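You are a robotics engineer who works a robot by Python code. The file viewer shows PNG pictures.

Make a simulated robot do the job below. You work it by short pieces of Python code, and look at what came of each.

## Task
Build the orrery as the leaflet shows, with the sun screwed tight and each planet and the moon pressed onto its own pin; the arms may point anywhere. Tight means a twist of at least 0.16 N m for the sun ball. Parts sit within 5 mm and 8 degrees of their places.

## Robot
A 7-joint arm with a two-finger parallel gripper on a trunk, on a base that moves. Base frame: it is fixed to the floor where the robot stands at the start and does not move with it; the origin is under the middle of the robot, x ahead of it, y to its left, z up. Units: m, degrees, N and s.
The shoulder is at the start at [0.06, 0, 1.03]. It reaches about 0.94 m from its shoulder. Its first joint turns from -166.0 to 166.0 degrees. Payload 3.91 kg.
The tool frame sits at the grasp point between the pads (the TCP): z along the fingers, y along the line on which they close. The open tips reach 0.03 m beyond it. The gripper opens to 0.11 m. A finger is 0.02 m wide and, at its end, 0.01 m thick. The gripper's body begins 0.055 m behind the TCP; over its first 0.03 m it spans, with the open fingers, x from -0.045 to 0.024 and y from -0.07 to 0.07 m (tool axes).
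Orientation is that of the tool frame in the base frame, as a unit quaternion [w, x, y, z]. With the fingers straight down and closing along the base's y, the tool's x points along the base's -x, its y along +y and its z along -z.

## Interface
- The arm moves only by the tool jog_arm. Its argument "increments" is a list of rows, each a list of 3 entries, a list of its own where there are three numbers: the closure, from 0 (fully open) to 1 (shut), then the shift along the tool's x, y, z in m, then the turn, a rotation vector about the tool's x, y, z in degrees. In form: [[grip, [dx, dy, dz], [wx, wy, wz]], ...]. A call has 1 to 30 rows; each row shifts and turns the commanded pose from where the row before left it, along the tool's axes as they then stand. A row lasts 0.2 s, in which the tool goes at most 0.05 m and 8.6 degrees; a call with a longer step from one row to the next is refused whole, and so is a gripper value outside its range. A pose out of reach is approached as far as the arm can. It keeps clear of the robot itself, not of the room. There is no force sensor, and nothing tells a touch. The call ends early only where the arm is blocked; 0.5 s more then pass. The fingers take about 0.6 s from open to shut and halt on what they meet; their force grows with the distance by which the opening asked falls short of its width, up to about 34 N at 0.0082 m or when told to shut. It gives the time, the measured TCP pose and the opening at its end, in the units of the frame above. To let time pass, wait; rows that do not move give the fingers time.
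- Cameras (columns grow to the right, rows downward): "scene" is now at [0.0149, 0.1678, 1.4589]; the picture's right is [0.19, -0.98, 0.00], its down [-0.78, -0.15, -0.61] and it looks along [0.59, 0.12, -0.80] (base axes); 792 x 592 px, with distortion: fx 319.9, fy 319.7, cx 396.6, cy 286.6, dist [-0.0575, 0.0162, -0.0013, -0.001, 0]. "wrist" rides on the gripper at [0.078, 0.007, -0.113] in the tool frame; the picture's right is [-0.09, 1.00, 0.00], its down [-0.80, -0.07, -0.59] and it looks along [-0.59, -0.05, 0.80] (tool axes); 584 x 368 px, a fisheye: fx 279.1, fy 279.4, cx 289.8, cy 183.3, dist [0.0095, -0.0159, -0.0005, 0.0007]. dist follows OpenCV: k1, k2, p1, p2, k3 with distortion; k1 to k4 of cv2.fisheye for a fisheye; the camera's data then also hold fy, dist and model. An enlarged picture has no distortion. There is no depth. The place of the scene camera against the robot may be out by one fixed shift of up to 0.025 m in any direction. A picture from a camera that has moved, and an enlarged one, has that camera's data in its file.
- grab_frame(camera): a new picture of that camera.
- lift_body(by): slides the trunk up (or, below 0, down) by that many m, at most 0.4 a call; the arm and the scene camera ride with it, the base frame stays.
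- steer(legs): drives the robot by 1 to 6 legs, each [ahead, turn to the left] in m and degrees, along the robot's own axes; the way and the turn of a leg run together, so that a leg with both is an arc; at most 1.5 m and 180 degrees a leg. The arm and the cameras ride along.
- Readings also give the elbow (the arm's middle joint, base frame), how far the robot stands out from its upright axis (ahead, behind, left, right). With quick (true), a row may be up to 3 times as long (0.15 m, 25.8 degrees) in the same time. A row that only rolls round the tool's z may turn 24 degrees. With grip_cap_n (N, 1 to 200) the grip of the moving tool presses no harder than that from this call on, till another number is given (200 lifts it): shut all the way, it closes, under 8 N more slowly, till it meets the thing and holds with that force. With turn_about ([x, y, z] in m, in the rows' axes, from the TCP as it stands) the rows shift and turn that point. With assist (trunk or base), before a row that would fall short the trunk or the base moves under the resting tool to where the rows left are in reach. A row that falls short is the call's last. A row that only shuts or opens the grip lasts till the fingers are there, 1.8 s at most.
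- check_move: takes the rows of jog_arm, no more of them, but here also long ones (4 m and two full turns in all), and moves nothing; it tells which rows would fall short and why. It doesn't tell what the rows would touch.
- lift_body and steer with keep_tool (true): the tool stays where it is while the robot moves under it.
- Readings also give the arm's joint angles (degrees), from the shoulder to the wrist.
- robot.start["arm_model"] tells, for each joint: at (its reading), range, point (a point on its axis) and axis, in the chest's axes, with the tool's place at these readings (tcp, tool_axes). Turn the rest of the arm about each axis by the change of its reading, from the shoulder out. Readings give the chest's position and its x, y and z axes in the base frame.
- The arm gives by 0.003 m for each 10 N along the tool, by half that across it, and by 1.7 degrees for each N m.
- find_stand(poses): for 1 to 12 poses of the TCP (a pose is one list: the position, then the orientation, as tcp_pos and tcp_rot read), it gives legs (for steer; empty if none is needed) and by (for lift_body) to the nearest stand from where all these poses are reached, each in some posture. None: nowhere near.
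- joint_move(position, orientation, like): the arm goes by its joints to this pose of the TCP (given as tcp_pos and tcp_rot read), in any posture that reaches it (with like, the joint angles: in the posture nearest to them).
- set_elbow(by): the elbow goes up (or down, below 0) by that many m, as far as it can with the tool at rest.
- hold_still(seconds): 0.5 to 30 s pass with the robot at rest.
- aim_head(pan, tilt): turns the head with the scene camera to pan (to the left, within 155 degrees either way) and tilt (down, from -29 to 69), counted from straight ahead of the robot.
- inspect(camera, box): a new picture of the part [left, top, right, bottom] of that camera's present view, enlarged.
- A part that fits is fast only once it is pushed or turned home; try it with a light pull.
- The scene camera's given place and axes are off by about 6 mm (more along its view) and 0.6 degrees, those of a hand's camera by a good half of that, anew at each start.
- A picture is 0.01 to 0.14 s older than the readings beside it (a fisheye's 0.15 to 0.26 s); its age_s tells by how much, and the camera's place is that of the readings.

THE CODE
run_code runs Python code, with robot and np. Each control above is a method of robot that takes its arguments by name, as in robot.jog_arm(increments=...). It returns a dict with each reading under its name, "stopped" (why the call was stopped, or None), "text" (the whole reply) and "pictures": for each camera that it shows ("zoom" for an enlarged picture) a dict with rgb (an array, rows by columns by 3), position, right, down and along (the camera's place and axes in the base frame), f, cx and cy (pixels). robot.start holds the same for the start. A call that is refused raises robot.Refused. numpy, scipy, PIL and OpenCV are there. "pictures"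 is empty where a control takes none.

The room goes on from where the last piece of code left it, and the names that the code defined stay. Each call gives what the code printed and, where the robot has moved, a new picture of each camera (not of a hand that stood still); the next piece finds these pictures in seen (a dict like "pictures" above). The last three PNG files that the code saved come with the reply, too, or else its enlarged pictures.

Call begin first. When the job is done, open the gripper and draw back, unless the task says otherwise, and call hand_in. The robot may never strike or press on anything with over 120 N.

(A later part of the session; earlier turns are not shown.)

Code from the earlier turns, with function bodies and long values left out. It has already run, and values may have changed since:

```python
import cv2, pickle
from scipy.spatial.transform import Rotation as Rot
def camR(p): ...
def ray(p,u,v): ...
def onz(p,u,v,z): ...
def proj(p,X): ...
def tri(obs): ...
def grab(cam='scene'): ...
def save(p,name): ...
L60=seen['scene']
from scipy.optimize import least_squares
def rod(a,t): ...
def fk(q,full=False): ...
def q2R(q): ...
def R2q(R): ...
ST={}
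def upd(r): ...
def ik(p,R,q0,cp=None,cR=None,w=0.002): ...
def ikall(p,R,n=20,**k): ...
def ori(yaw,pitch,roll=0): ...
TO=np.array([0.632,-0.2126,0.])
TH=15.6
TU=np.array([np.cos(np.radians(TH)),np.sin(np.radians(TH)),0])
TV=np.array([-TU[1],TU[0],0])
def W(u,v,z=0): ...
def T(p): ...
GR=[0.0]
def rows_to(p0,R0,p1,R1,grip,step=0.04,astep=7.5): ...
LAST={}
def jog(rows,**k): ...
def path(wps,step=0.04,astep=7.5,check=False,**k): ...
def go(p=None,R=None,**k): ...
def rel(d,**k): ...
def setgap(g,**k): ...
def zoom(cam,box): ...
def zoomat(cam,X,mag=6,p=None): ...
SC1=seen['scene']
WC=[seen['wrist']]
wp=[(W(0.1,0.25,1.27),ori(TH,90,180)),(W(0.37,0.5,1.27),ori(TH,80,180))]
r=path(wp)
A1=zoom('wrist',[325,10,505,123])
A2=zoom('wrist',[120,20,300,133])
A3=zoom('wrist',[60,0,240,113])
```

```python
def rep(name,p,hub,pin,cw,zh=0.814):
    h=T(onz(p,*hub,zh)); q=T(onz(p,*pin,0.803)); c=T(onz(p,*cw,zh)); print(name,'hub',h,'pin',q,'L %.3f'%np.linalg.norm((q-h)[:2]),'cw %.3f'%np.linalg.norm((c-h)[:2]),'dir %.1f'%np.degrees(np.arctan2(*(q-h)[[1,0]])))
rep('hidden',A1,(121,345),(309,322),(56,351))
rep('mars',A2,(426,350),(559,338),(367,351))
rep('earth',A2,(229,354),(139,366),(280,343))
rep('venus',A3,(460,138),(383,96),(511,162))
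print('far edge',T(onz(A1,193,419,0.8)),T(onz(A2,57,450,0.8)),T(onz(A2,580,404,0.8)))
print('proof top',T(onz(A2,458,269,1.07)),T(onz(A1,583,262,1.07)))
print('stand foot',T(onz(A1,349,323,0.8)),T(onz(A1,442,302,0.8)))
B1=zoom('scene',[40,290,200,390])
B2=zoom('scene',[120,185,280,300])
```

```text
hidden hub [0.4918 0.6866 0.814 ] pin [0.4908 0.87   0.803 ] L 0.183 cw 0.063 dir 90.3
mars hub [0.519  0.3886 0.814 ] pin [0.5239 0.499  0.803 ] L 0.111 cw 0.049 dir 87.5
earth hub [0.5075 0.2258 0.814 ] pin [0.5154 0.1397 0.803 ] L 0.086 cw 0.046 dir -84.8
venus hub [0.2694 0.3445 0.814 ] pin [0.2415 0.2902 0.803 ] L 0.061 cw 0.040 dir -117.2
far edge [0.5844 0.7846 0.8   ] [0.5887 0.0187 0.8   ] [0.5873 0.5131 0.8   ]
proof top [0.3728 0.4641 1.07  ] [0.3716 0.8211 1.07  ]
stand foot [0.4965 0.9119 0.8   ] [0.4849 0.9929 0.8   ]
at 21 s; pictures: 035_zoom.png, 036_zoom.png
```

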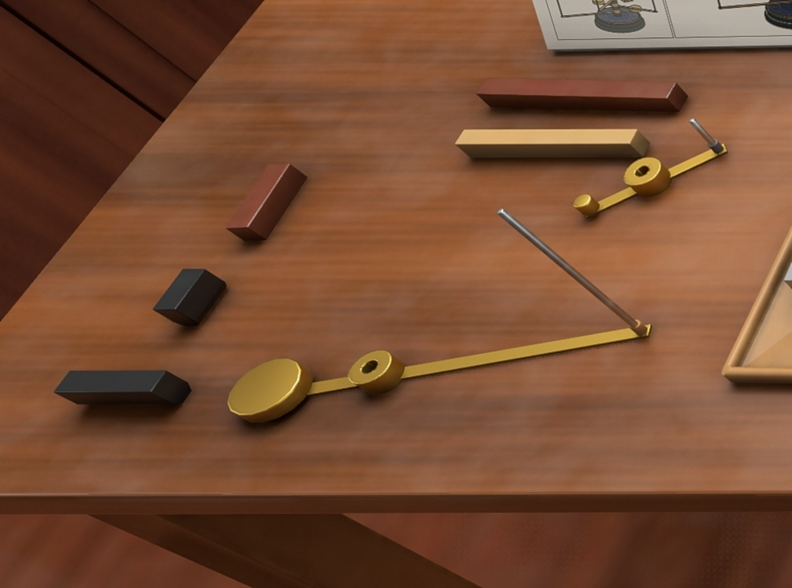

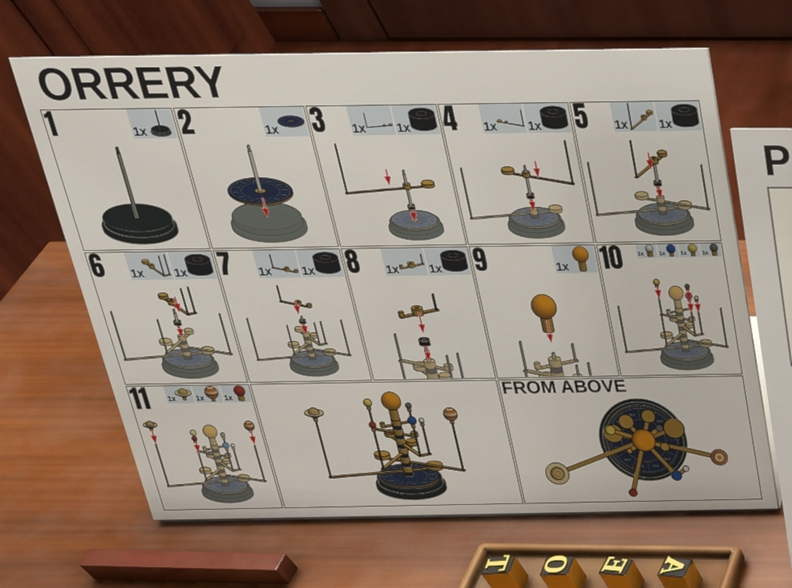

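```python
rep('jup',B1,(371,366),(643,328),(266,388)); rep('merc',B1,(643,171),(718,149),(584,203))
S=SC1
for nm,q in [('desk leg L',(337,212)),('desk leg M',(503,222)),('stool',(372,215)),('cabinet grey',(296,210)),('bookcase base',(0,372)),('briefcase',(470,205))]: print(nm,T(onz(S,*q,0)))
for nm,q in [('bookcase base',(300,255)),('bookcase base2',(350,226)),('dehum',(252,282)),('dehum2',(293,259)),('table leg',(352,353))]: print(nm,T(onz(L60,*q,0)))
print('desk top',[T(onz(S,*q,0.76)) for q in [(313,134),(530,138),(730,140)]])
wp=[(W(0.1,0.6,1.25),ori(TH,90,180)),(W(0.08,0.62,1.0),ori(TH,90,90))]
print(path(wp,check=True))
r=path(wp); print(r['text'])
Hs=zoomat('scene',ST['p']+[0,0,0.1],2.5)
```

```text
jup hub [0.0704 1.3067 0.814 ] pin [0.1014 1.1677 0.803 ] L 0.142 cw 0.055 dir -77.4
merc hub [0.2092 1.2121 0.814 ] pin [0.2346 1.1803 0.803 ] L 0.041 cw 0.036 dir -51.4
desk leg L [1.7998 1.0095 0.    ]
desk leg M [ 1.6754 -0.3176  0.    ]
stool [1.7592 0.7226 0.    ]
cabinet grey [1.8295 1.3516 0.    ]
bookcase base [0.3847 2.7126 0.    ]
briefcase [ 1.8975 -0.088   0.    ]
bookcase base [0.3513 2.5167 0.    ]
bookcase base2 [0.8824 2.5404 0.    ]
dehum [-0.0669  2.5082  0.    ]
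dehum2 [0.2854 2.5146 0.    ]
table leg [0.0539 1.529  0.    ]
desk top [array([1.5273, 1.0105, 0.76  ]), array([ 1.4883, -0.2455,  0.76  ]), array([ 1.5159, -1.4812,  0.76  ])]
every row is in reach
at [0.0789 0.6179 1.0012] err mm [-0.5 -2.3  1.2] deg 0.36 q [-14.4  30.8  23.3 117.  -20.2  36.2 -39.1] gap 0.1099
time_s: 25.8
tcp_pos: [0.5418, 0.4038, 1.0012]
tcp_rot: [0.001, 0.798, -0.602, 0.0]
finger_gap: 0.1099
joint angles: [-14.4, 30.8, 23.3, 117.0, -20.2, 36.2, -39.1]
elbow: [0.4347, 0.195, 1.47]
joints allow a turn about the tool's z of: [280.0, -170.0]
trunk travel left (down, up): [-0.604, 0.006]
robot x, y, heading: [0.1914, 0.0566, 15.4]
stands out: [0.5, 0.25, 0.305, 0.258]
chest position: [0.1914, 0.053, 1.1597]
chest axes: [[0.9634, 0.2679, 0.0002], [-0.2679, 0.9634, 0.0], [-0.0002, -0.0001, 1.0]]
head pan, tilt: [0.1, 49.9]
at 26 s; pictures: scene, wrist, 040_zoom.png
```

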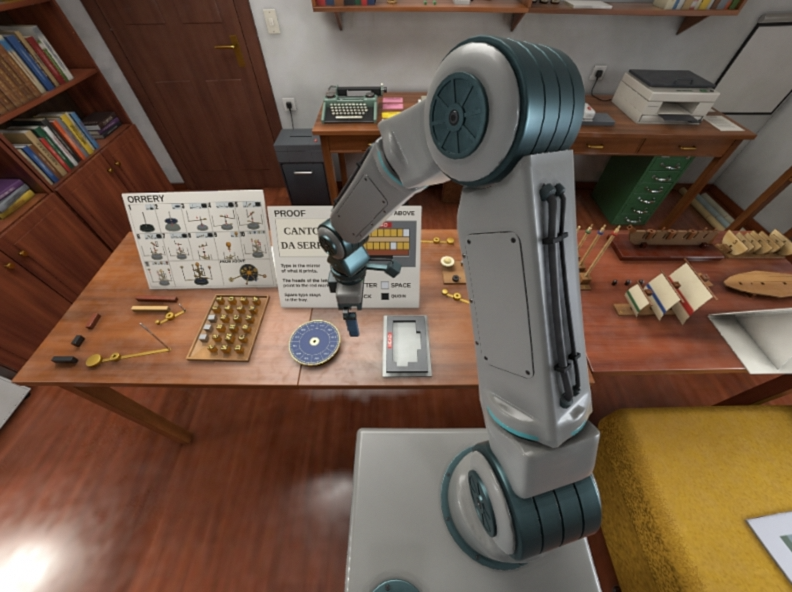

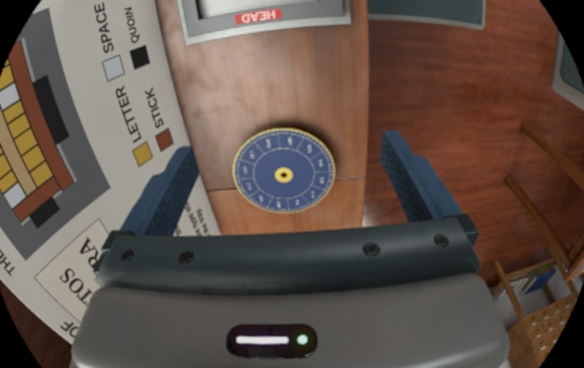

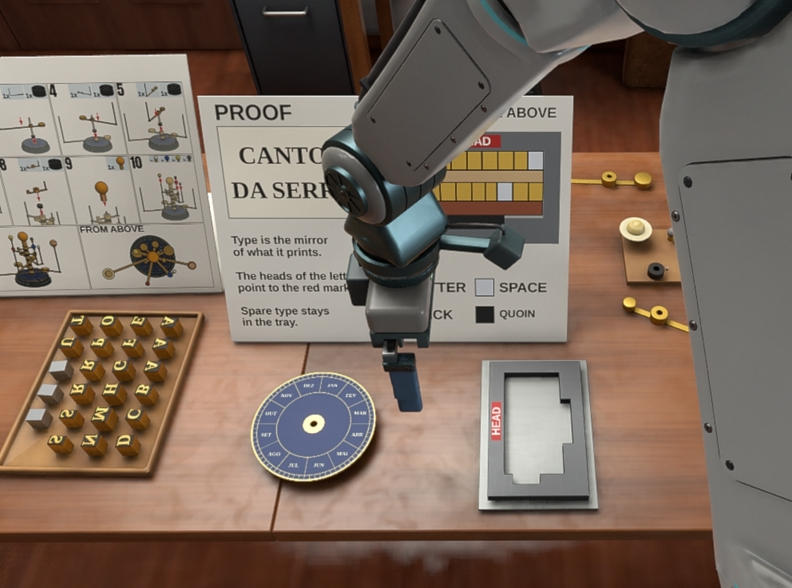

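```python
def boxpts(lo,hi,s=0.008):
    ax=[np.linspace(l,h,max(2,int(np.ceil((h-l)/s))+1)) for l,h in zip(lo,hi)]
    G=np.stack(np.meshgrid(*ax,indexing='ij'),-1).reshape(-1,3)
    m=np.zeros(len(G),bool)
    for k in range(3): m|=np.isclose(G[:,k],lo[k])|np.isclose(G[:,k],hi[k])
    return G[m]
def handpts(gap):
    g=gap/2; P={}
    P['fing']=np.vstack([boxpts([-.01,g,0.0],[.01,g+.01,0.03],.005),boxpts([-.01,-g-.01,0.0],[.01,-g,0.03],.005),boxpts([-.011,g,-.055],[.011,g+.016,0.0],.005),boxpts([-.011,-g-.016,-.055],[.011,-g,0.0],.005)])
    P['body']=boxpts([-.045,-.07,-.115],[.024,.07,-.055],.006)
    a=np.linspace(0,2*np.pi,32,endpoint=False)
    P['wrist']=np.array([[.05*np.cos(t),.05*np.sin(t),z] for t in a for z in np.arange(-.26,-.11,.01)])
    P['cam']=np.vstack([boxpts([.065,-.012,-.15],[.11,.026,-.103],.006),boxpts([.04,-.008,-.145],[.07,.02,-.118],.006)])
    return P
def dbox(Q,lo,hi):
    lo=np.array(lo);hi=np.array(hi); q=np.abs(Q-(lo+hi)/2)-(hi-lo)/2
    return np.linalg.norm(np.maximum(q,0),axis=1)+np.minimum(q.max(1),0)
def dcap(Q,a,b,r):
    a=np.array(a,float);b=np.array(b,float);t=np.clip((Q-a)@(b-a)/max((b-a)@(b-a),1e-12),0,1); return np.linalg.norm(Q-a-t[:,None]*(b-a),axis=1)-r
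def dcyl(Q,c,r,z0,z1):
    q=np.stack([np.linalg.norm(Q[:,:2]-np.array(c[:2]),axis=1)-r,np.abs(Q[:,2]-(z0+z1)/2)-(z1-z0)/2],1)
    return np.linalg.norm(np.maximum(q,0),axis=1)+np.minimum(q.max(1),0)
def dcard(Q,u0,u1,z1,v0,v1):
    a=np.array([u0,0.8]);b=np.array([u1,z1]);P=Q[:,[0,2]];t=np.clip((P-a)@(b-a)/((b-a)@(b-a)),0,1)
    return np.hypot(np.linalg.norm(P-a-t[:,None]*(b-a),axis=1),np.maximum(0,np.maximum(v0-Q[:,1],Q[:,1]-v1)))-0.003
OBS={'table':lambda Q:dbox(Q,[0,-1.6,0.70],[0.587,1.57,0.80]),
 'proof':lambda Q:dcard(Q,0.21,0.373,1.075,0.46,0.90),
 'orrery':lambda Q:dcard(Q,0.28,0.44,1.075,0.91,1.36),
 'stand':lambda Q:dcyl(Q,(0.13,0.185),0.085,0.8,0.835),
 'shaft':lambda Q:dcap(Q,(0.13,0.185,0.8),(0.13,0.185,1.0),0.012),
 'chase':lambda Q:dbox(Q,[0.02,0.44,0.8],[0.2,0.59,0.825]),
 'type':lambda Q:dbox(Q,[0.05,0.92,0.8],[0.27,1.11,0.84]),
 'tray':lambda Q:dbox(Q,[0.31,0.0,0.8],[0.43,0.40,0.85]),
 'sun':lambda Q:dcap(Q,(0.40,0.03,0.8),(0.40,0.03,0.865),0.03),
 'abacus':lambda Q:dbox(Q,[0.26,-0.13,0.8],[0.5,-0.02,1.0]),
}
def TT(P): return np.stack([(P-TO)@TU,(P-TO)@TV,P[:,2]],1)
def clear(p,R,gap=None,skip=(),n=3,extra=None):
    HP=handpts(ST['gap'] if gap is None else gap); out=[]
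    if extra is not None: HP['held']=extra
    for k,P in HP.items():
        Q=TT(P@R.T+p)
        for o,f in OBS.items():
            if o in skip or (k,o) in skip: continue
            out.append((round(float(f(Q).min()),4),k,o))
    return sorted(out)[:n]
def clearpath(wps,gap=None,skip=(),start=None,extra=None):
    p,R=(ST['p'],ST['R']) if start is None else start; res={}
    for w in wps:
        p1=p if w[0] is None else np.array(w[0],float); R1=R if w[1] is None else w[1]
        rv=Rot.from_matrix(R.T@R1).as_rotvec(); n=max(1,int(np.linalg.norm(p1-p)/0.012),int(np.linalg.norm(rv)/0.1))
        for t in np.linspace(0,1,n+1)[1:]:
            for d,k,o in clear(p+(p1-p)*t,R@Rot.from_rotvec(rv*t).as_matrix(),gap,skip,5,extra):
                res[(k,o)]=min(res.get((k,o),9),d)
        p,R=p1,R1
    return sorted([(d,)+k for k,d in res.items()])[:4]
w=seen['wrist']; CP0=ST['R'].T@(w['position']-ST['p']); CR0=ST['R'].T@camR(w); print(CP0,CR0)
D0=onz(w,283,175,0.81); print(T(D0))
def lookpose(X,R,dist,up=11,side=0):
    dc=np.array([np.tan(np.radians(side)),-np.tan(np.radians(up)),1]); dc/=np.linalg.norm(dc)
    return X-R@(CP0+CR0@dc*dist),R
cal=[lookpose(D0,ori(TH+y,pt,rl),d,up) for y,pt,rl,d,up in [(90,90,180,.28,10),(60,90,180,.30,12),(30,90,180,.27,12),(0,90,180,.26,12),(0,70,180,.30,12),(-30,85,180,.28,12),(-60,90,180,.28,12),(-90,90,180,.28,10),(90,65,0,.26,12),(90,45,0,.26,12),(60,55,0,.25,14),(75,65,0,.36,16),(-90,80,180,.38,10)]]
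q=ST['q']
for p,R in cal:
    q,e,a=ik(p,R,q); print(T(p),clear(p,R,n=1),q.round(0),round(e,4))
print(clearpath(cal))
```

```text
[ 0.0779  0.0064 -0.1135] [[-0.0885 -0.8012 -0.5918]
 [ 0.9961 -0.0709 -0.0531]
 [ 0.0006 -0.5942  0.8043]]
[0.0993 0.7496 0.81  ]
[0.0945 0.7032 0.9472] [(0.1002, 'fing', 'proof')] [-31.  42.  12. 104. -14.  35. -38.] 0.0
[0.0723 0.7123 0.9696] [(0.134, 'fing', 'proof')] [-36.  38.   9. 107.  -9.  36. -10.] 0.0
[0.0686 0.736  0.9423] [(0.1123, 'fing', 'table')] [-38.  43.   9. 104. -10.  35.  24.] 0.0
[0.07   0.7529 0.9332] [(0.1032, 'fing', 'table')] [-46.  45.   0. 101.  -0.  35.  46.] 0.0
[0.0017 0.7543 0.9443] [(0.1127, 'fing', 'table')] [-80.  40. -25. 118.  -7.  15.  68.] 0.0
[0.0583 0.7779 0.9476] [(0.1125, 'fing', 'type')] [-66.  46. -20.  99.  16.  37.  69.] 0.0
[0.0841 0.7841 0.9514] [(0.1145, 'fing', 'proof')] [-69.  51. -32.  93.  35.  46.  82.] 0.0
[0.1041 0.7959 0.9472] [(0.0919, 'fing', 'proof')] [-75.  59. -46.  88.  49.  55. 104.] 0.0
[0.1026 0.724  0.934 ] [(0.0858, 'fing', 'proof')] [-33.  42.   1. 111.  60.  23.  69.] 0.0
[0.1026 0.6832 0.9178] [(0.0791, 'fing', 'proof')] [ 17.  62.  48. 118.  54.   4.  45.] 0.0
[0.0746 0.7022 0.9161] [(0.0858, 'fing', 'table')] [ 11.  63.  57. 128.  45. -33.  85.] 0.0
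[0.0908 0.6984 1.0329] [(0.1475, 'fing', 'proof')] [ 22.  61.  79. 119. 103. -44.  20.] 0.0
[0.1081 0.8782 1.0175] [(0.1237, 'fing', 'proof')] [-29.  70.  60.  58. 121. -88. -11.] 0.0
[(0.0791, 'fing', 'proof'), (0.0858, 'fing', 'table'), (0.0928, 'body', 'proof'), (0.1024, 'body', 'chase')]
at 26 s; pictures: none, as the robot has not moved
```

```python
CAL=[]
for p,R in cal[:12]:
    t=go(p,R,check=True)
    if 'every row' not in t: print('skip',t); continue
    r=go(p,R)
    if r.get('stopped'): break
    upd(robot.hold_still(seconds=0.5))
    w=grab('wrist'); u,v=proj(w,D0); h=82
    z=zoom('wrist',[u-h,max(0,v-h),u+h,max(0,v-h)+2*h])
    CAL.append(dict(z=z,w=w,p=ST['p'].copy(),R=ST['R'].copy(),q=ST['q'].copy(),tp=p,tR=R))
M=np.vstack([np.hstack([cv2.resize(c['z']['rgb'],(292,292)) for c in (CAL+CAL)[i:i+4]]) for i in (0,4,8)]); save(M,'a.png')
```

```text
at [0.0946 0.704  0.9459] err mm [-0.1  0.8 -1.3] deg 0.53 q [-25.9  43.1  19.6 104.3 -23.3  36.7 -30.3] gap 0.1099
at [0.0714 0.7109 0.9707] err mm [-0.5 -1.6  1.1] deg 0.35 q [-32.2  38.2  13.6 106.9 -13.9  36.4  -5.6] gap 0.1099
at [0.0698 0.7368 0.943 ] err mm [1.  1.  0.7] deg 0.23 q [-40.9  42.3   5.5 103.4  -6.2  34.6  20. ] gap 0.1099
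at [0.0693 0.7529 0.9332] err mm [-0.7 -0.2  0. ] deg 0.23 q [-47.8  44.5  -2.  100.8   2.7  35.   44. ] gap 0.1099
at [0.0011 0.7543 0.9438] err mm [-0.6 -0.2 -0.5] deg 0.70 q [-80.5  40.2 -25.4 118.4  -6.1  14.3  68.1] gap 0.1099
at [0.0589 0.7783 0.9482] err mm [0.4 0.6 0.6] deg 0.20 q [-62.7  44.9 -16.1  98.9  10.3  37.2  72.9] gap 0.1099
at [0.084  0.7838 0.9504] err mm [-0.  -0.3 -1. ] deg 0.34 q [-60.8  47.6 -19.3  93.2  21.3  43.1  91.5] gap 0.1099
at [0.1043 0.795  0.9478] err mm [ 0.4 -0.8  0.6] deg 0.53 q [-63.9  51.7 -26.1  88.2  28.7  46.6 116.5] gap 0.1099
at [0.1032 0.7251 0.9334] err mm [ 0.3  1.1 -0.6] deg 0.40 q [-29.3  42.2   5.7 111.3  55.3  20.6  71.6] gap 0.1099
at [0.102  0.6821 0.9184] err mm [-0.3 -1.2  0.6] deg 0.35 q [ 12.7  57.9  43.  118.7  74.    8.9  27. ] gap 0.1099
at [0.0743 0.7021 0.9185] err mm [-0.2 -0.2  2.4] deg 0.26 q [ 20.7  81.7  72.  128.   52.2 -50.1  63.8] gap 0.1099
at [0.092  0.7013 1.0326] err mm [ 0.4  3.1 -0.3] deg 0.56 q [ 22.1  67.3  83.6 118.1  99.  -50.6  21.1] gap 0.1099
at 46 s; pictures: scene, wrist, a.png
```

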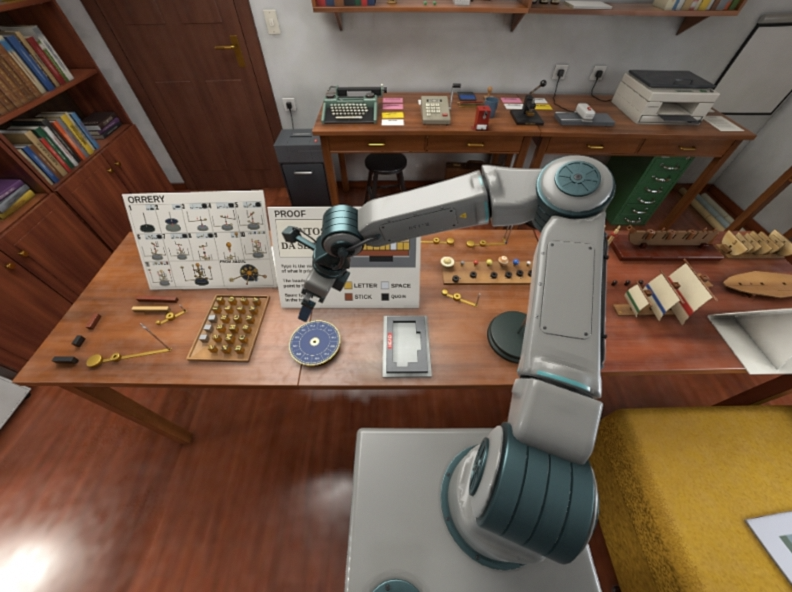

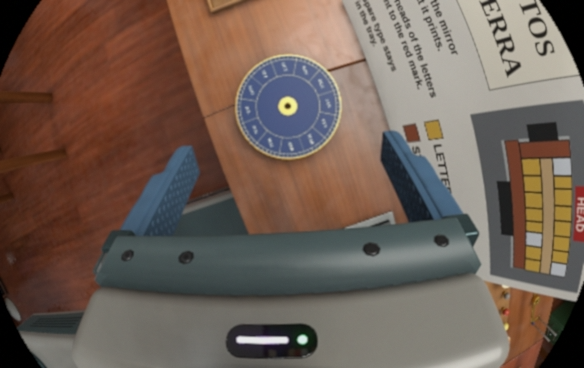

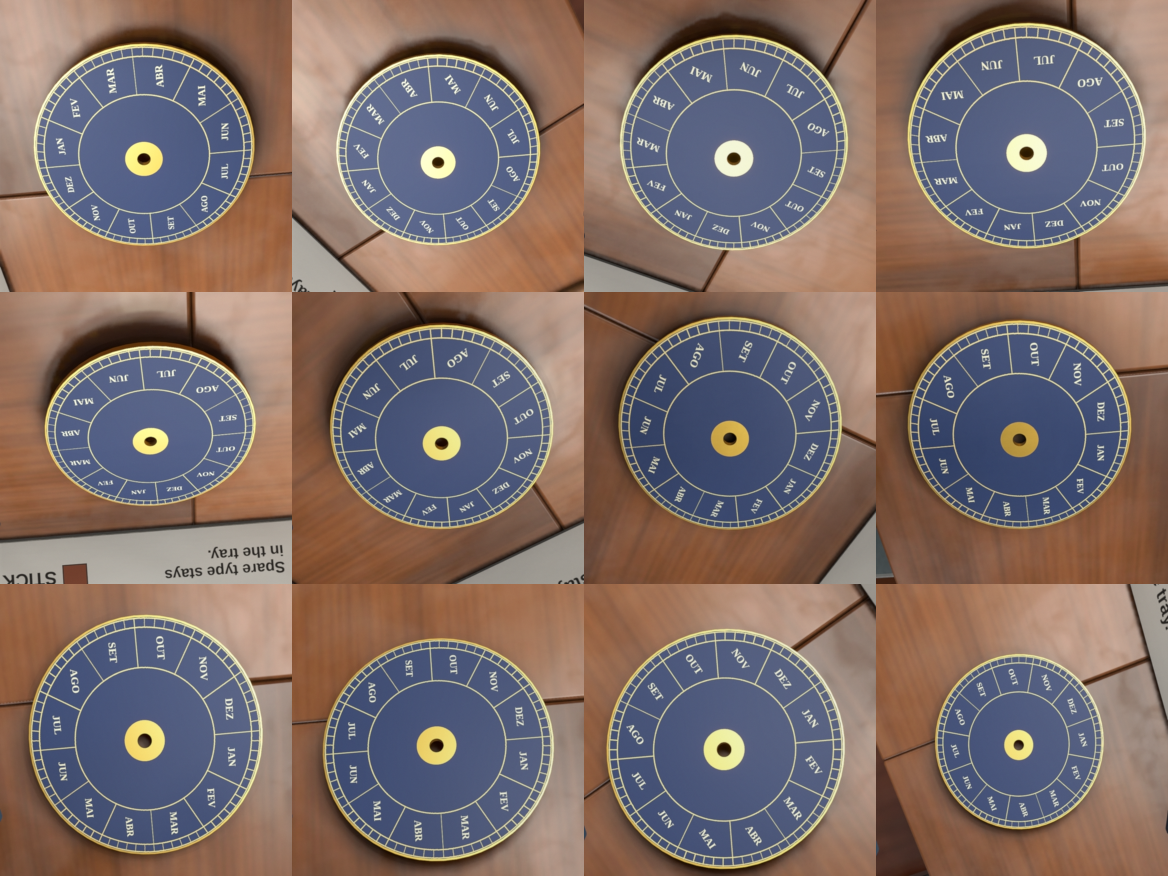

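```python
def rectify(p,c,z,half,res):
    n=int(round(2*half/res)); g=(np.arange(n)-n/2+0.5)*res
    A,B=np.meshgrid(g,g)   # picture right=-v, down=-u (as seen from the table front)
    X=np.array([c[0],c[1],z])+(-B[...,None])*TU+(-A[...,None])*TV
    uv=proj(p,X.reshape(-1,3)).reshape(n,n,2).astype(np.float32)
    img=cv2.remap(p['rgb'],uv[...,0],uv[...,1],cv2.INTER_CUBIC)
    f=lambda a,b: np.array([c[0],c[1],z])-((b-n/2+0.5)*res)*TU-((a-n/2+0.5)*res)*TV
    return img,f
def dialmatch(views,ref,c,z):
    ri,rf=rectify(ref,c,z,0.1,0.0004); sift=cv2.SIFT_create()
    def g(im): return cv2.GaussianBlur(im[...,1].astype(np.float32),(0,0),1.2)
    def centre(im):
        m=((im[...,2].astype(int)-im[...,0])>15).astype(np.uint8); m=cv2.morphologyEx(m,cv2.MORPH_CLOSE,np.ones((9,9)))
        cs,_=cv2.findContours(m,cv2.RETR_EXTERNAL,cv2.CHAIN_APPROX_NONE); cc=max(cs,key=cv2.contourArea); (x,y),r=cv2.minEnclosingCircle(cc); return np.array([x,y]),r
    c0,r0=centre(ri); pts=np.array([c0+r0*k*np.array([np.cos(t),np.sin(t)]) for k in (0.5,0.85) for t in np.arange(6)*np.pi/3]+[c0])
    out=[]
    for v in views:
        im,f=rectify(v,c,z,0.1,0.0004); c1,r1=centre(im); s=r1/r0
        H=np.array([[s,0,c1[0]-s*c0[0]],[0,s,c1[1]-s*c0[1]],[0,0,1]],np.float32)
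        mask=np.zeros(im.shape[:2],np.uint8); cv2.circle(mask,tuple(c1.astype(int)),int(r1*0.95),1,-1); cv2.circle(mask,tuple(c1.astype(int)),int(r1*0.25),0,-1)
        cc,H=cv2.findTransformECC(g(ri),g(im),H,cv2.MOTION_HOMOGRAPHY,(3,200,1e-7),mask,1)
        q=cv2.perspectiveTransform(pts[None].astype(np.float32),H)[0]
        out.append(proj(v,np.array([f(*a) for a in q]))); print(round(cc,3),end=' ')
    return out,np.array([rf(*a) for a in pts])
obs,X0=dialmatch([c['z'] for c in CAL],CAL[8]['z'],D0,0.815)
def corr(p,x,dp=None):
    q=dict(p); Rc=camR(p); pos=np.array(p['position'],float)+Rc@x[:3]; Rc=Rc@Rot.from_rotvec(x[3:6]).as_matrix()
    if dp is not None: pos=pos+dp[:3]; Rc=Rot.from_rotvec(dp[3:]).as_matrix()@Rc
    q.update(position=pos,right=Rc[:,0],down=Rc[:,1],along=Rc[:,2]); return q
N=len(CAL);K=len(X0)
def res(x):
    cam=x[:6];zd=x[6];P=np.c_[x[7:7+2*K].reshape(K,2),np.full(K,zd)];dp=x[7+2*K:].reshape(N,6); r=[]
    for i,c in enumerate(CAL): r.append(((proj(corr(c['z'],cam,dp[i]),P)-obs[i])/0.3).ravel())
    r.append((dp/np.array([.0005]*3+[.0015]*3)).ravel()); r.append(cam/np.array([.004]*3+[.008]*3))
    return np.concatenate(r)
s=least_squares(res,np.r_[np.zeros(6),0.815,X0[:,:2].ravel(),np.zeros(6*N)],x_scale=1e-3)
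x=s.x; sd=np.sqrt(np.diag(np.linalg.inv(s.jac.T@s.jac)))
print('\ncam mm',x[:3]*1000,'deg',np.degrees(x[3:6]),'sd',sd[:3]*1000,np.degrees(sd[3:6]),'zd',x[6],sd[6])
print('px rms',np.sqrt(np.mean(s.fun[:N*K*2]**2))*0.3); dp=x[7+2*K:].reshape(N,6); print(np.c_[dp[:,:3]*1000,np.degrees(dp[:,3:])].round(2))
WX=x[:6].copy(); ZD=x[6]; DP=np.c_[x[7:7+2*K].reshape(K,2),np.full(K,ZD)]; print(T(DP[-1]))
```

```text
0.976 0.963 0.967 0.951 0.931 0.972 0.989 0.984 1.0 0.985 0.988 0.991 
cam mm [ 1.697  -3.0865  3.207 ] deg [ 0.144   0.048  -0.2772] sd [0.3895 0.5302 1.5823] [0.0498 0.0934 0.1287] zd 0.7992280302735072 0.0006975536864030371
px rms 0.057835840929016225
[[-0.29 -0.01 -0.04 -0.02  0.06 -0.03]
 [-0.39 -0.06 -0.3  -0.03  0.04  0.  ]
 [ 0.13  0.38 -0.63  0.    0.04 -0.04]
 [ 0.1  -0.08  0.9  -0.02 -0.06  0.07]
 [ 0.5   0.03 -0.54 -0.01 -0.03  0.04]
 [-0.08 -0.37 -0.88  0.02  0.06 -0.1 ]
 [ 0.28 -0.16  1.03 -0.1  -0.1  -0.02]
 [-0.13  0.55 -0.01  0.02  0.03  0.01]
 [-0.48  0.24 -0.77  0.05  0.05  0.04]
 [-0.   -0.67  0.14 -0.06  0.    0.  ]
 [ 0.15  0.3   0.52  0.07 -0.04  0.03]
 [ 0.21 -0.15  0.57 -0.02 -0.03  0.04]]
[0.099  0.754  0.7992]
at 46 s; pictures: none, as the robot has not moved
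```

```python
def wcam(p): return corr(p,WX)
def wshot(X=None,h=49,settle=True):
    if settle: upd(robot.hold_still(seconds=0.5))
    w=grab('wrist')
    if X is None: return wcam(w)
    u,v=proj(wcam(w),X); u=np.clip(u,h,584-h); v=np.clip(v,h,368-h)
    return wcam(zoom('wrist',[u-h,v-h,u+h,v+h]))
def mosaic(ps,name='a.png',cols=2,size=None):
    ims=[p['rgb'] if isinstance(p,dict) else p for p in ps]
    if size: ims=[cv2.resize(i,size,interpolation=cv2.INTER_AREA) for i in ims]
    H=max(i.shape[0] for i in ims);Wd=max(i.shape[1] for i in ims); rows=-(-len(ims)//cols)
    M=np.zeros((H*rows,Wd*cols,3),np.uint8)
    for k,i in enumerate(ims): M[(k//cols)*H:(k//cols)*H+i.shape[0],(k%cols)*Wd:(k%cols)*Wd+i.shape[1]]=i
    save(M,name)
wp=[(W(0.08,0.70,1.05),ori(TH-45,90,180)),(W(0.05,0.55,1.10),ori(TH,90,180)),(W(0.08,0.19,1.08),ori(TH,90,180))]
print(clearpath(wp),path(wp,check=True))
path(wp)
SH=W(0.112,0.19,0.98)
V1=wshot(W(0.11,0.19,0.87),80); V1t=wshot(SH,40,False)
go(W(0.24,0.2,1.09),ori(TH,90,180))
V2=wshot(W(0.11,0.19,0.87),80); V2t=wshot(SH,40,False); V2a=wshot(W(0.36,0.12,0.8),80,False); V2b=wshot(W(0.36,0.3,0.8),80,False)
mosaic([V1,V1t,V2,V2t]); mosaic([V2a,V2b],'b.png')
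```

```text
[(0.0567, 'fing', 'shaft'), (0.1231, 'body', 'shaft'), (0.1475, 'fing', 'proof'), (0.1781, 'wrist', 'shaft')] every row is in reach
at [0.0792 0.1873 1.0774] err mm [-0.1 -2.8 -2.6] deg 0.65 q [  84.5   80.4  103.5  119.7  105.1  -96.2 -142.8] gap 0.1099
at [0.2407 0.1991 1.0895] err mm [ 0.9 -0.7 -0.5] deg 0.48 q [  60.9   78.7   97.8   88.   101.3  -98.5 -151.3] gap 0.1099
at 54 s; pictures: scene, wrist, a.png, b.png
```

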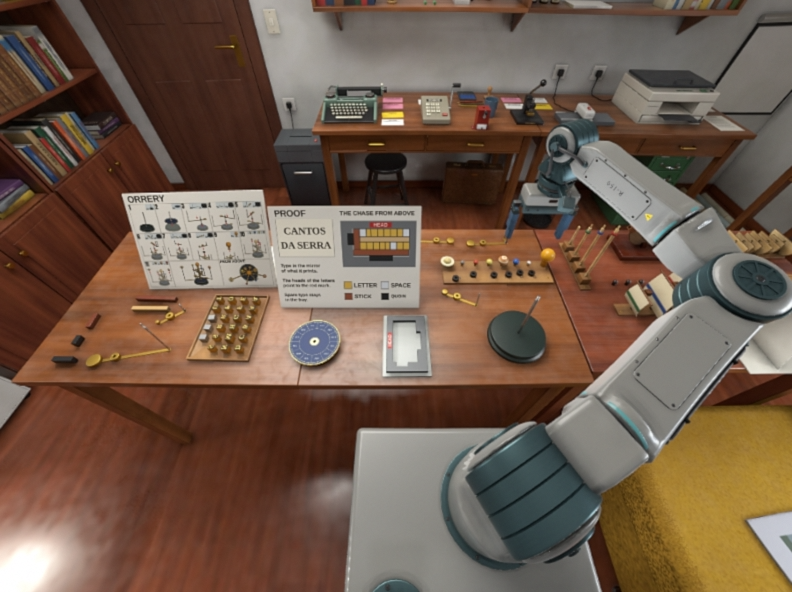

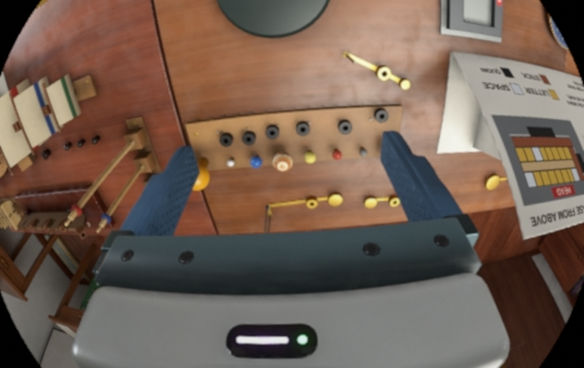

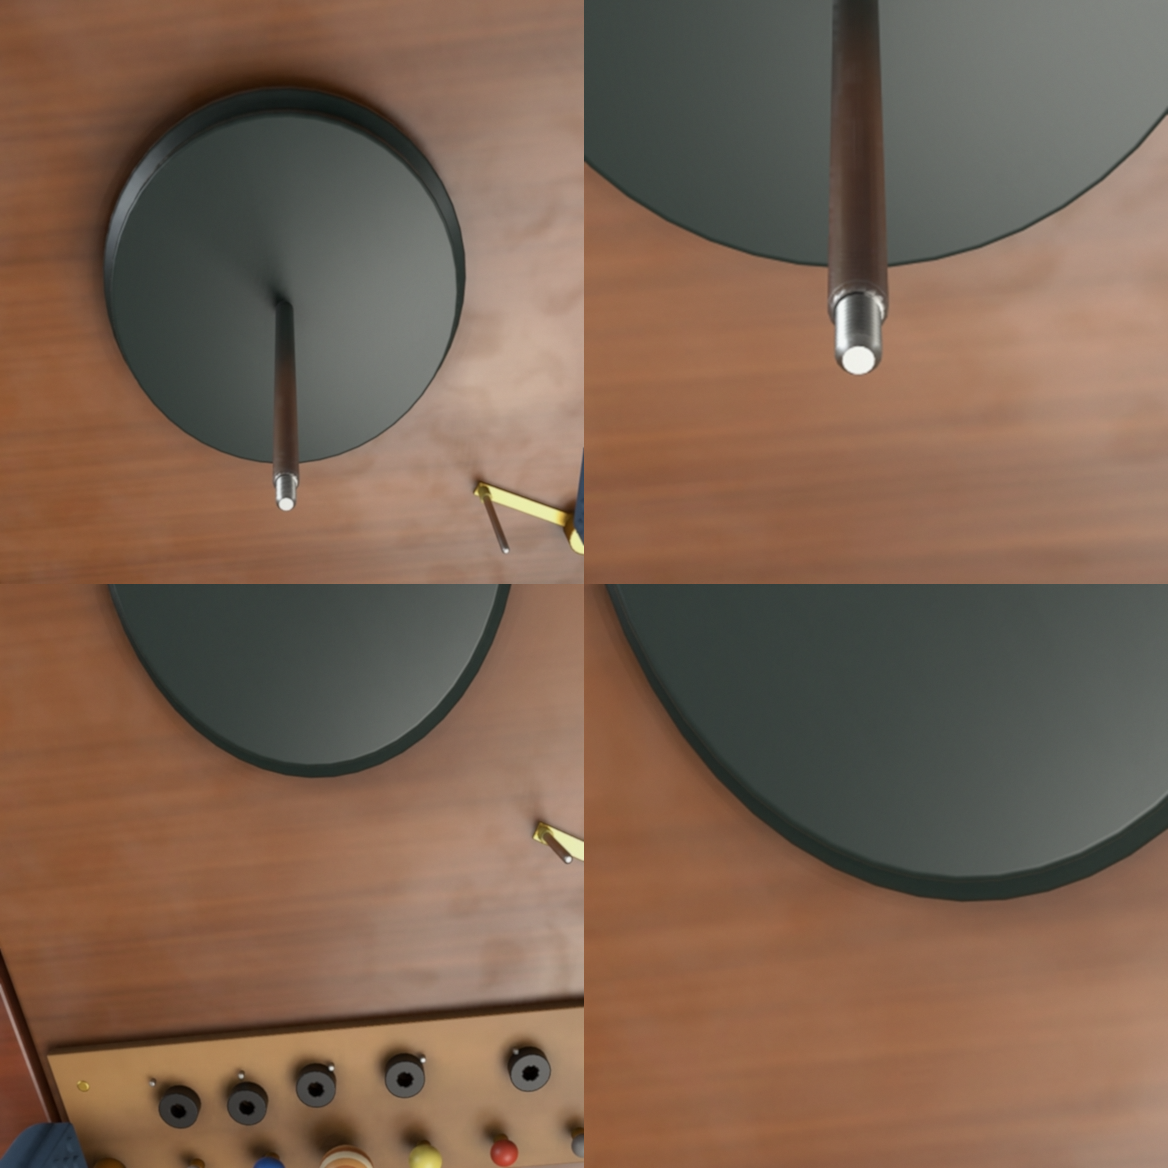

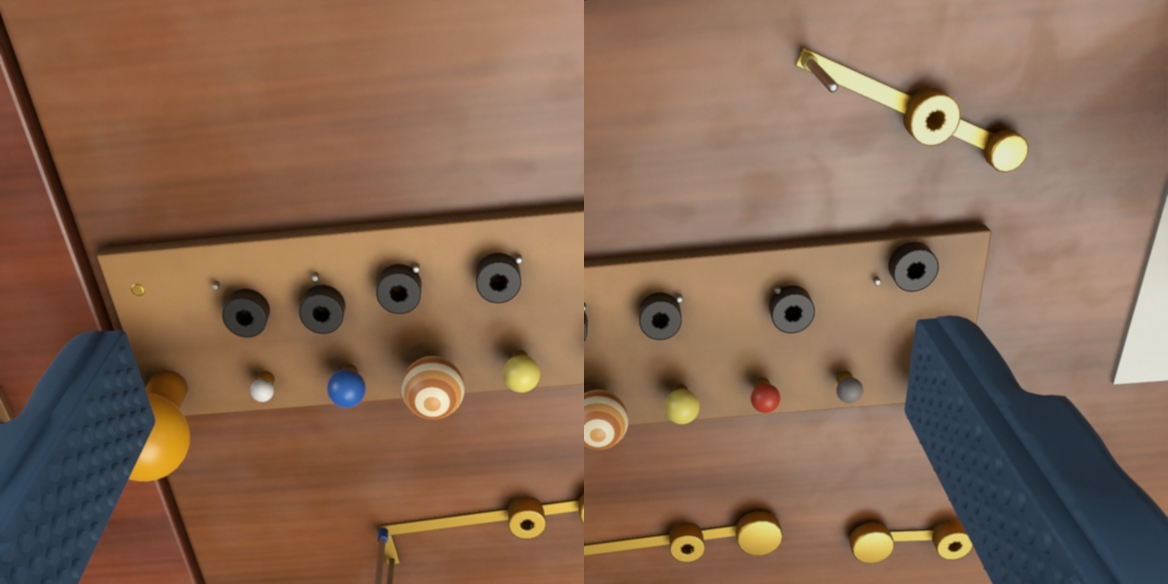

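```python
r=upd(robot.set_elbow(by=0.3)); print(ST['q'],T(ST['elbow']))
wp=[(W(0.12,0.17,1.07),ori(TH+70,90,180))]
print(clearpath(wp),path(wp,check=True)); path(wp)
V3=wshot(W(0.11,0.19,0.87),90); V3t=wshot(SH,40,False)
wp=[(W(0.10,0.2,1.07),ori(TH-70,90,180))]
print(clearpath(wp),path(wp,check=True)); path(wp)
V4=wshot(W(0.11,0.19,0.87),90); V4t=wshot(SH,40,False)
wp=[(W(0.02,0.19,1.04),ori(TH,70,180))]
print(clearpath(wp),path(wp,check=True)); path(wp)
V5=wshot(W(0.11,0.19,0.87),100); V5t=wshot(SH,40,False)
mosaic([V3,V3t,V4,V4t]); mosaic([V5,V5t],'b.png')
```

```text
[  50.    44.1   50.2   88.2  143.8  -65.3 -172.5] [-0.0868  0.1793  1.4188]
[(0.0435, 'fing', 'shaft'), (0.113, 'body', 'shaft'), (0.1607, 'fing', 'abacus'), (0.1708, 'wrist', 'shaft')] would fall short: row 4, 5, 6, 7, 8, 9, 10 (row 4: joint 6, 7 at its end (1 is at the shoulder); short by 0.004 m and 3.0 degrees; another posture of the arm reaches the last pose; with assist the robot looks for a place from which the rows are in reach)
at [0.1956 0.1889 1.0821] err mm [67.7 38.5 12.1] deg 44.85 q [  63.7   94.4  113.8   97.7   88.9 -114.4 -172.3] gap 0.1099
[(0.0411, 'fing', 'shaft'), (0.113, 'body', 'shaft'), (0.1644, 'fing', 'abacus'), (0.1688, 'wrist', 'shaft')] every row is in reach
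at [0.1009 0.2001 1.0703] err mm [0.9 0.4 0.3] deg 0.12 q [ 81.2  75.3  98.3 117.6 106.7 -90.5 -72.6] gap 0.1099
[(0.0389, 'fing', 'shaft'), (0.1095, 'body', 'shaft'), (0.1646, 'wrist', 'shaft'), (0.1769, 'fing', 'stand')] every row is in reach
at [0.0199 0.1908 1.0397] err mm [-0.3  0.7 -0.3] deg 0.47 q [ 102.5   87.8  103.7  142.1   88.8  -81.4 -139.3] gap 0.1099
at 66 s; pictures: scene, wrist, a.png, b.png
```

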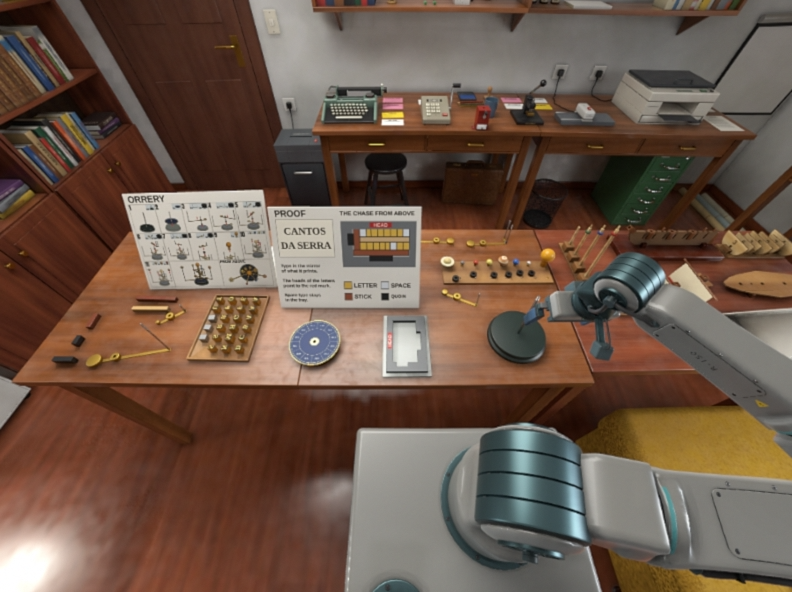

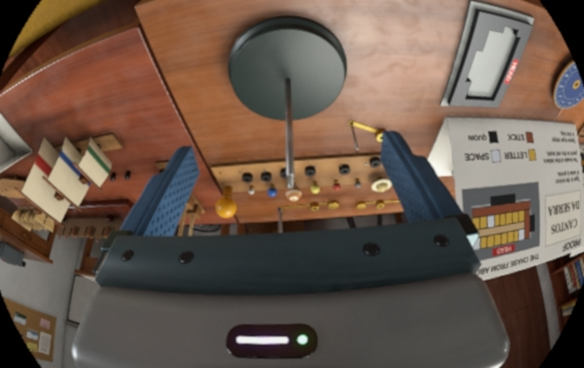

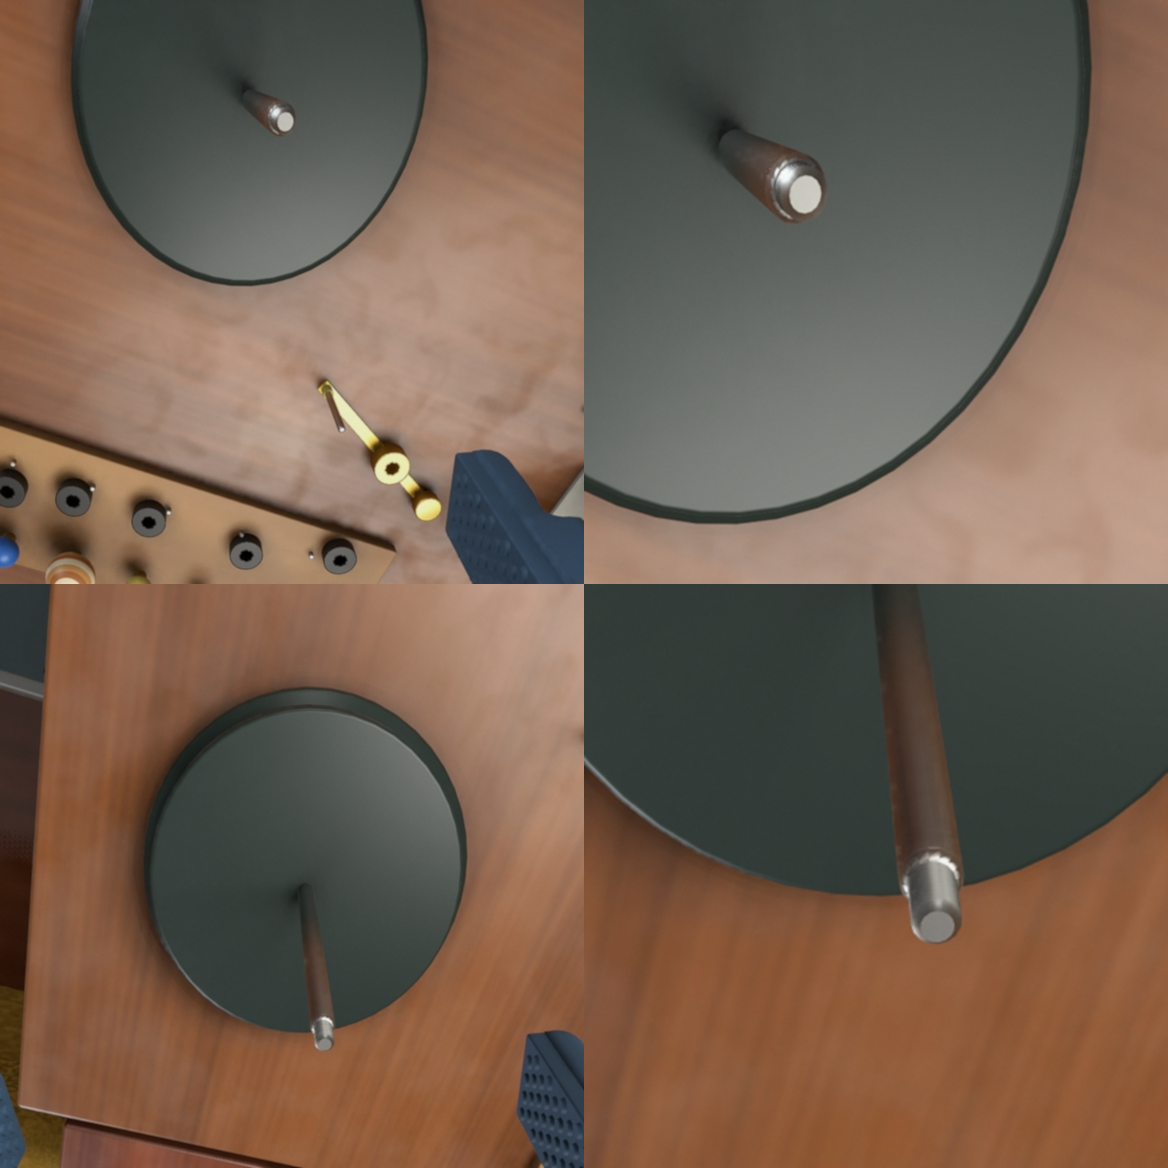

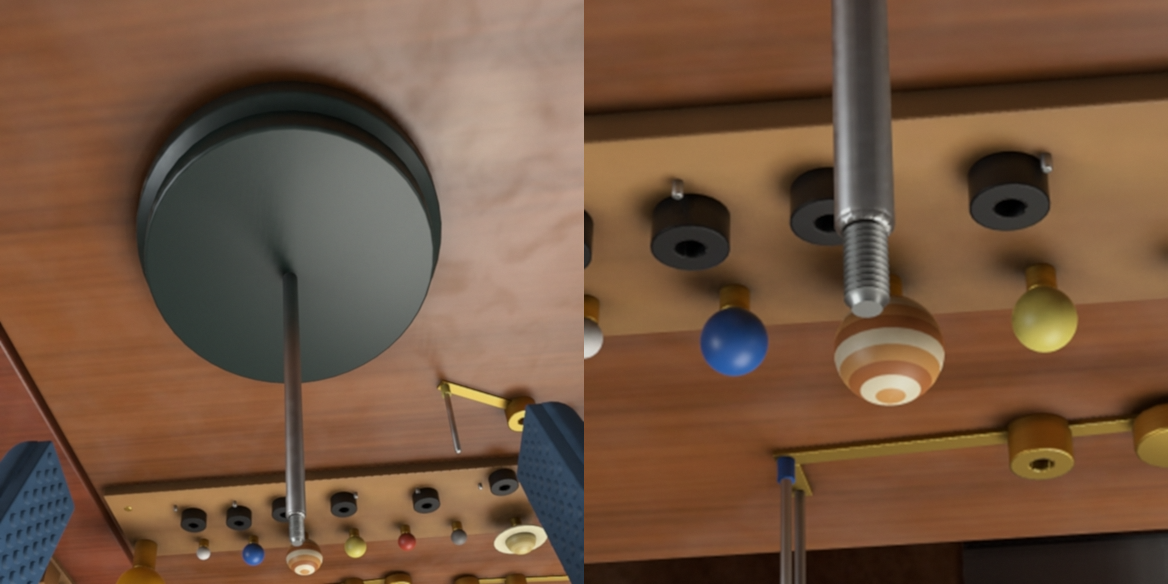

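```python
_path0=path
def path(wps,step=0.04,astep=7.5,check=False,**k):
    t=_path0(wps,step,astep,check=True)
    if check: return t
    if 'every row is in reach' not in t: raise RuntimeError(t)
    r=_path0(wps,step,astep,**k)
    if r.get('stopped'): raise RuntimeError(r['stopped'])
    return r
def tt(name,obs):
    X,e=tri(obs); print(name,T(X),e); return X
SH=tt('tip',[(V1t,858-584,360),(V3t,805-584,194),(V4t,936-584,927-584),(V5t,867-584,308)])
for p,q in [(V1t,(274,360)),(V3t,(221,194)),(V4t,(352,343)),(V5t,(283,308))]: print(T(onz(p,*q,SH[2])))
def diam(p,a,b,X):
    d=(X-p['position'])@p['along']; return np.linalg.norm(np.array(a,float)-b)*d/p['f']
print('tip dia',diam(V5t,(261,260),(305,258),SH-[0,0,.006]),'shaft dia',diam(V5t,(251,200),(309,198),SH-[0,0,.02]))
def onaxis(p,u,v,X):
    o,d=ray(p,u,v); t=((X-o)[:2]@d[:2])/(d[:2]@d[:2]); return (o+t*d)[2]
print('shoulder z',onaxis(V5t,280,226,SH),'base top z',onaxis(V5,289,275,SH),onaxis(V1,284,305,SH))
def circ(P):
    P=np.array(P); A=np.c_[2*P[:,:2],np.ones(len(P))]; s=np.linalg.lstsq(A,(P[:,:2]**2).sum(1),rcond=None)[0]; r=np.sqrt(s[2]+s[0]**2+s[1]**2); return np.r_[s[:2],P[:,2].mean()],r
for z in (0.805,0.81,0.815):
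    c,r=circ([onz(V1,*q,z) for q in [(285,114),(111,285),(456,285),(250,459),(340,455)]]); c2,r2=circ([onz(V5,*q,z) for q in [(288,128),(146,250),(434,250),(260,381),(330,377)]]); print(z,T(c),r,T(c2),r2)
tt('venus hub',[(V2b,935-584,120),(V3,392,468)])
tt('venus pin',[(V2b,833-584,87),(V3,342,429),(V5,459,450),(V1,505,551)])
tt('brass',[(V2a,138,290),(V5,129,509)])
SP=[tt('sp1',[(V2b,915-584,271),(V3,340,559),(V5,504,485)]),tt('sp2',[(V2b,793-584,314),(V3,246,555),(V5,427,503)]),tt('sp3',[(V2a,499,283),(V3,149,522),(V5t,1009-584,208)]),
tt('sp4',[(V2a,399,293),(V3,72,501)]),tt('sp5',[(V2a,322,314),(V5t,690-584,248)]),tt('sp6',[(V2a,245,317),(V5,193,523)])]
tt('earth',[(V2a,346,388),(V5t,734-584,341)]);tt('venus',[(V2a,522,373),(V5t,1045-584,319)]);tt('jup',[(V2a,433,387),(V5t,889-584,350)])
tt('moon',[(V2a,262,391),(V5,204,553)]);tt('mars',[(V2b,765-584,398),(V5,406,541)]);tt('merc',[(V2b,849-584,390),(V5,458,536)])
tt('earthhub',[(V2a,527,524),(V5t,1041-584,464)])
print('edge',[T(onz(V4,*q,0.785)) for q in [(50,10),(19,521),(300,565)]])
```

```text
tip [0.1223 0.1872 0.9762] [0.18, 1.26, 1.62, 1.18]
[0.1223 0.187  0.9762]
[0.1236 0.1875 0.9762]
[0.1214 0.1858 0.9762]
[0.1215 0.1884 0.9762]
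tip dia 0.005684865761538048 shaft dia 0.007714320266750752
shoulder z 0.9628455389023677 base top z 0.8068452789663305 0.8039562991406357
0.805 [0.124  0.1867 0.805 ] 0.07561302256230111 [0.1256 0.1884 0.805 ] 0.07569907362034407
0.81 [0.1223 0.1869 0.81  ] 0.07462199690802704 [0.1221 0.1887 0.81  ] 0.0744761447687899
0.815 [0.1207 0.187  0.815 ] 0.07363097125375163 [0.1185 0.1889 0.815 ] 0.07325321591723322
venus hub [0.263  0.3372 0.8022] [0.21, 0.21]
venus pin [0.2385 0.2852 0.8377] [1.11, 0.68, 1.48, 0.87]
brass [0.3435 0.0331 0.7895] [1.34, 1.34]
sp1 [0.336  0.34   0.7954] [1.29, 0.51, 0.84]
sp2 [0.3547 0.2805 0.7947] [1.41, 0.51, 1.25]
sp3 [0.3505 0.212  0.7992] [0.84, 0.19, 0.81]
sp4 [0.3493 0.1627 0.8047] [0.4, 0.4]
sp5 [0.3594 0.1238 0.7995] [0.81, 0.81]
sp6 [0.3592 0.0848 0.7967] [0.95, 0.95]
earth [0.3991 0.1305 0.8057] [1.15, 1.15]
venus [0.3981 0.2208 0.8052] [0.97, 0.97]
jup [0.3981 0.1756 0.8125] [1.02, 1.02]
moon [0.3995 0.086  0.8018] [1.39, 1.39]
mars [0.3984 0.2653 0.8027] [0.93, 0.93]
merc [0.3983 0.3105 0.8008] [0.98, 0.98]
earthhub [0.5097 0.2197 0.7924] [1.05, 1.05]
edge [array([-0.0146,  0.2672,  0.785 ]), array([-0.0114,  0.0083,  0.785 ]), array([0.168 , 0.0225, 0.785 ])]
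at 66 s; pictures: none, as the robot has not moved
```

```python
ZT=0.78
def dcard(Q,u0,u1,z1,v0,v1):
    a=np.array([u0,ZT]);b=np.array([u1,z1]);P=Q[:,[0,2]];t=np.clip((P-a)@(b-a)/((b-a)@(b-a)),0,1)
    return np.hypot(np.linalg.norm(P-a-t[:,None]*(b-a),axis=1),np.maximum(0,np.maximum(v0-Q[:,1],Q[:,1]-v1)))-0.003
OBS.update({'table':lambda Q:dbox(Q,[-0.018,-1.6,0.68],[0.587,1.57,ZT]),
 'proof':lambda Q:dcard(Q,0.195,0.365,1.06,0.455,0.90),
 'stand':lambda Q:dcyl(Q,T(SH),0.08,ZT,0.81),
 'shaft':lambda Q:dcyl(Q,T(SH),0.004,ZT,SH[2]),
 'chase':lambda Q:dbox(Q,[0.0,0.44,ZT],[0.19,0.59,0.80]),
 'type':lambda Q:dbox(Q,[0.03,0.92,ZT],[0.26,1.11,0.82]),
 'tray':lambda Q:dbox(Q,[0.32,0.015,ZT],[0.41,0.375,0.83]),
 'sun':lambda Q:dcap(Q,(0.40,0.04,0.8),(0.40,0.04,0.845),0.025)})
go(W(0.05,0.2,1.15),ori(TH,80,180))
r=upd(robot.steer(legs=[[-0.27,0]])); print(T(ST['base'][:2]),ST['base'])
def jmove(p,R,like):
    r=upd(robot.joint_move(position=list(map(float,p)),orientation=R2q(R),like=list(map(float,like)))); print('jm at',T(ST['p']),ST['q'],'elbow',T(ST['elbow'])); return r
cp=ST['cp'].copy(); cp[2]=1.05
for rl in (90,-90):
  for nm,p in [('dial',W(0.02,0.754,0.8)),('stand',W(0.04,0.187,0.82)),('top',W(0.04,0.187,1.0))]:
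    print(rl,nm,[q.round(0) for q in ikall(p,ori(TH,0,rl),n=10,cp=cp)[:3]])
```

```text
at [0.0468 0.2008 1.1517] err mm [-3.3 -0.1  1.7] deg 0.62 q [  92.3   74.9  115.   125.3  111.4  -92.4 -141.9] gap 0.1099
[-0.62    0.3735  0.    ] [-0.0656 -0.0196 15.7   ]
90 dial [array([-63.,  79., -26.,  85.,  63., -60., -93.]), array([ -70.,   83.,  -36.,   85., -111.,   52.,   91.]), array([108., -84., 141.,  85.,  71., -50., -88.])]
90 stand [array([  45.,   71.,   23.,  107.,  -36.,  -74., -105.]), array([ -23.,   95.,  -58.,  107., -164.,   90.,  152.])]
90 top [array([ 41.,  43.,  19., 118., -29., -66., -92.])]
-90 dial [array([-59.,  77., -20.,  85.,  59., -64.,  85.]), array([ -72.,   84.,  -39.,   85., -109.,   50.,  -88.]), array([108., -84., 141.,  85.,  71., -50.,  92.])]
-90 stand [array([ 56.,  76.,  35., 107., -41., -67.,  64.]), array([  57.,   77.,   37.,  107.,  139.,   65., -117.]), array([ -27.,  103.,  -65.,  107., -158.,   87.,  -19.])]
-90 top [array([ 66.,  56.,  51., 118., -29., -54.,  64.]), array([ 51.,  46.,  31., 118., 150.,  62., -99.]), array([ -31.,  107.,  -94.,  118.,   13.,  -86., -169.])]
at 69 s; pictures: scene, wrist
```

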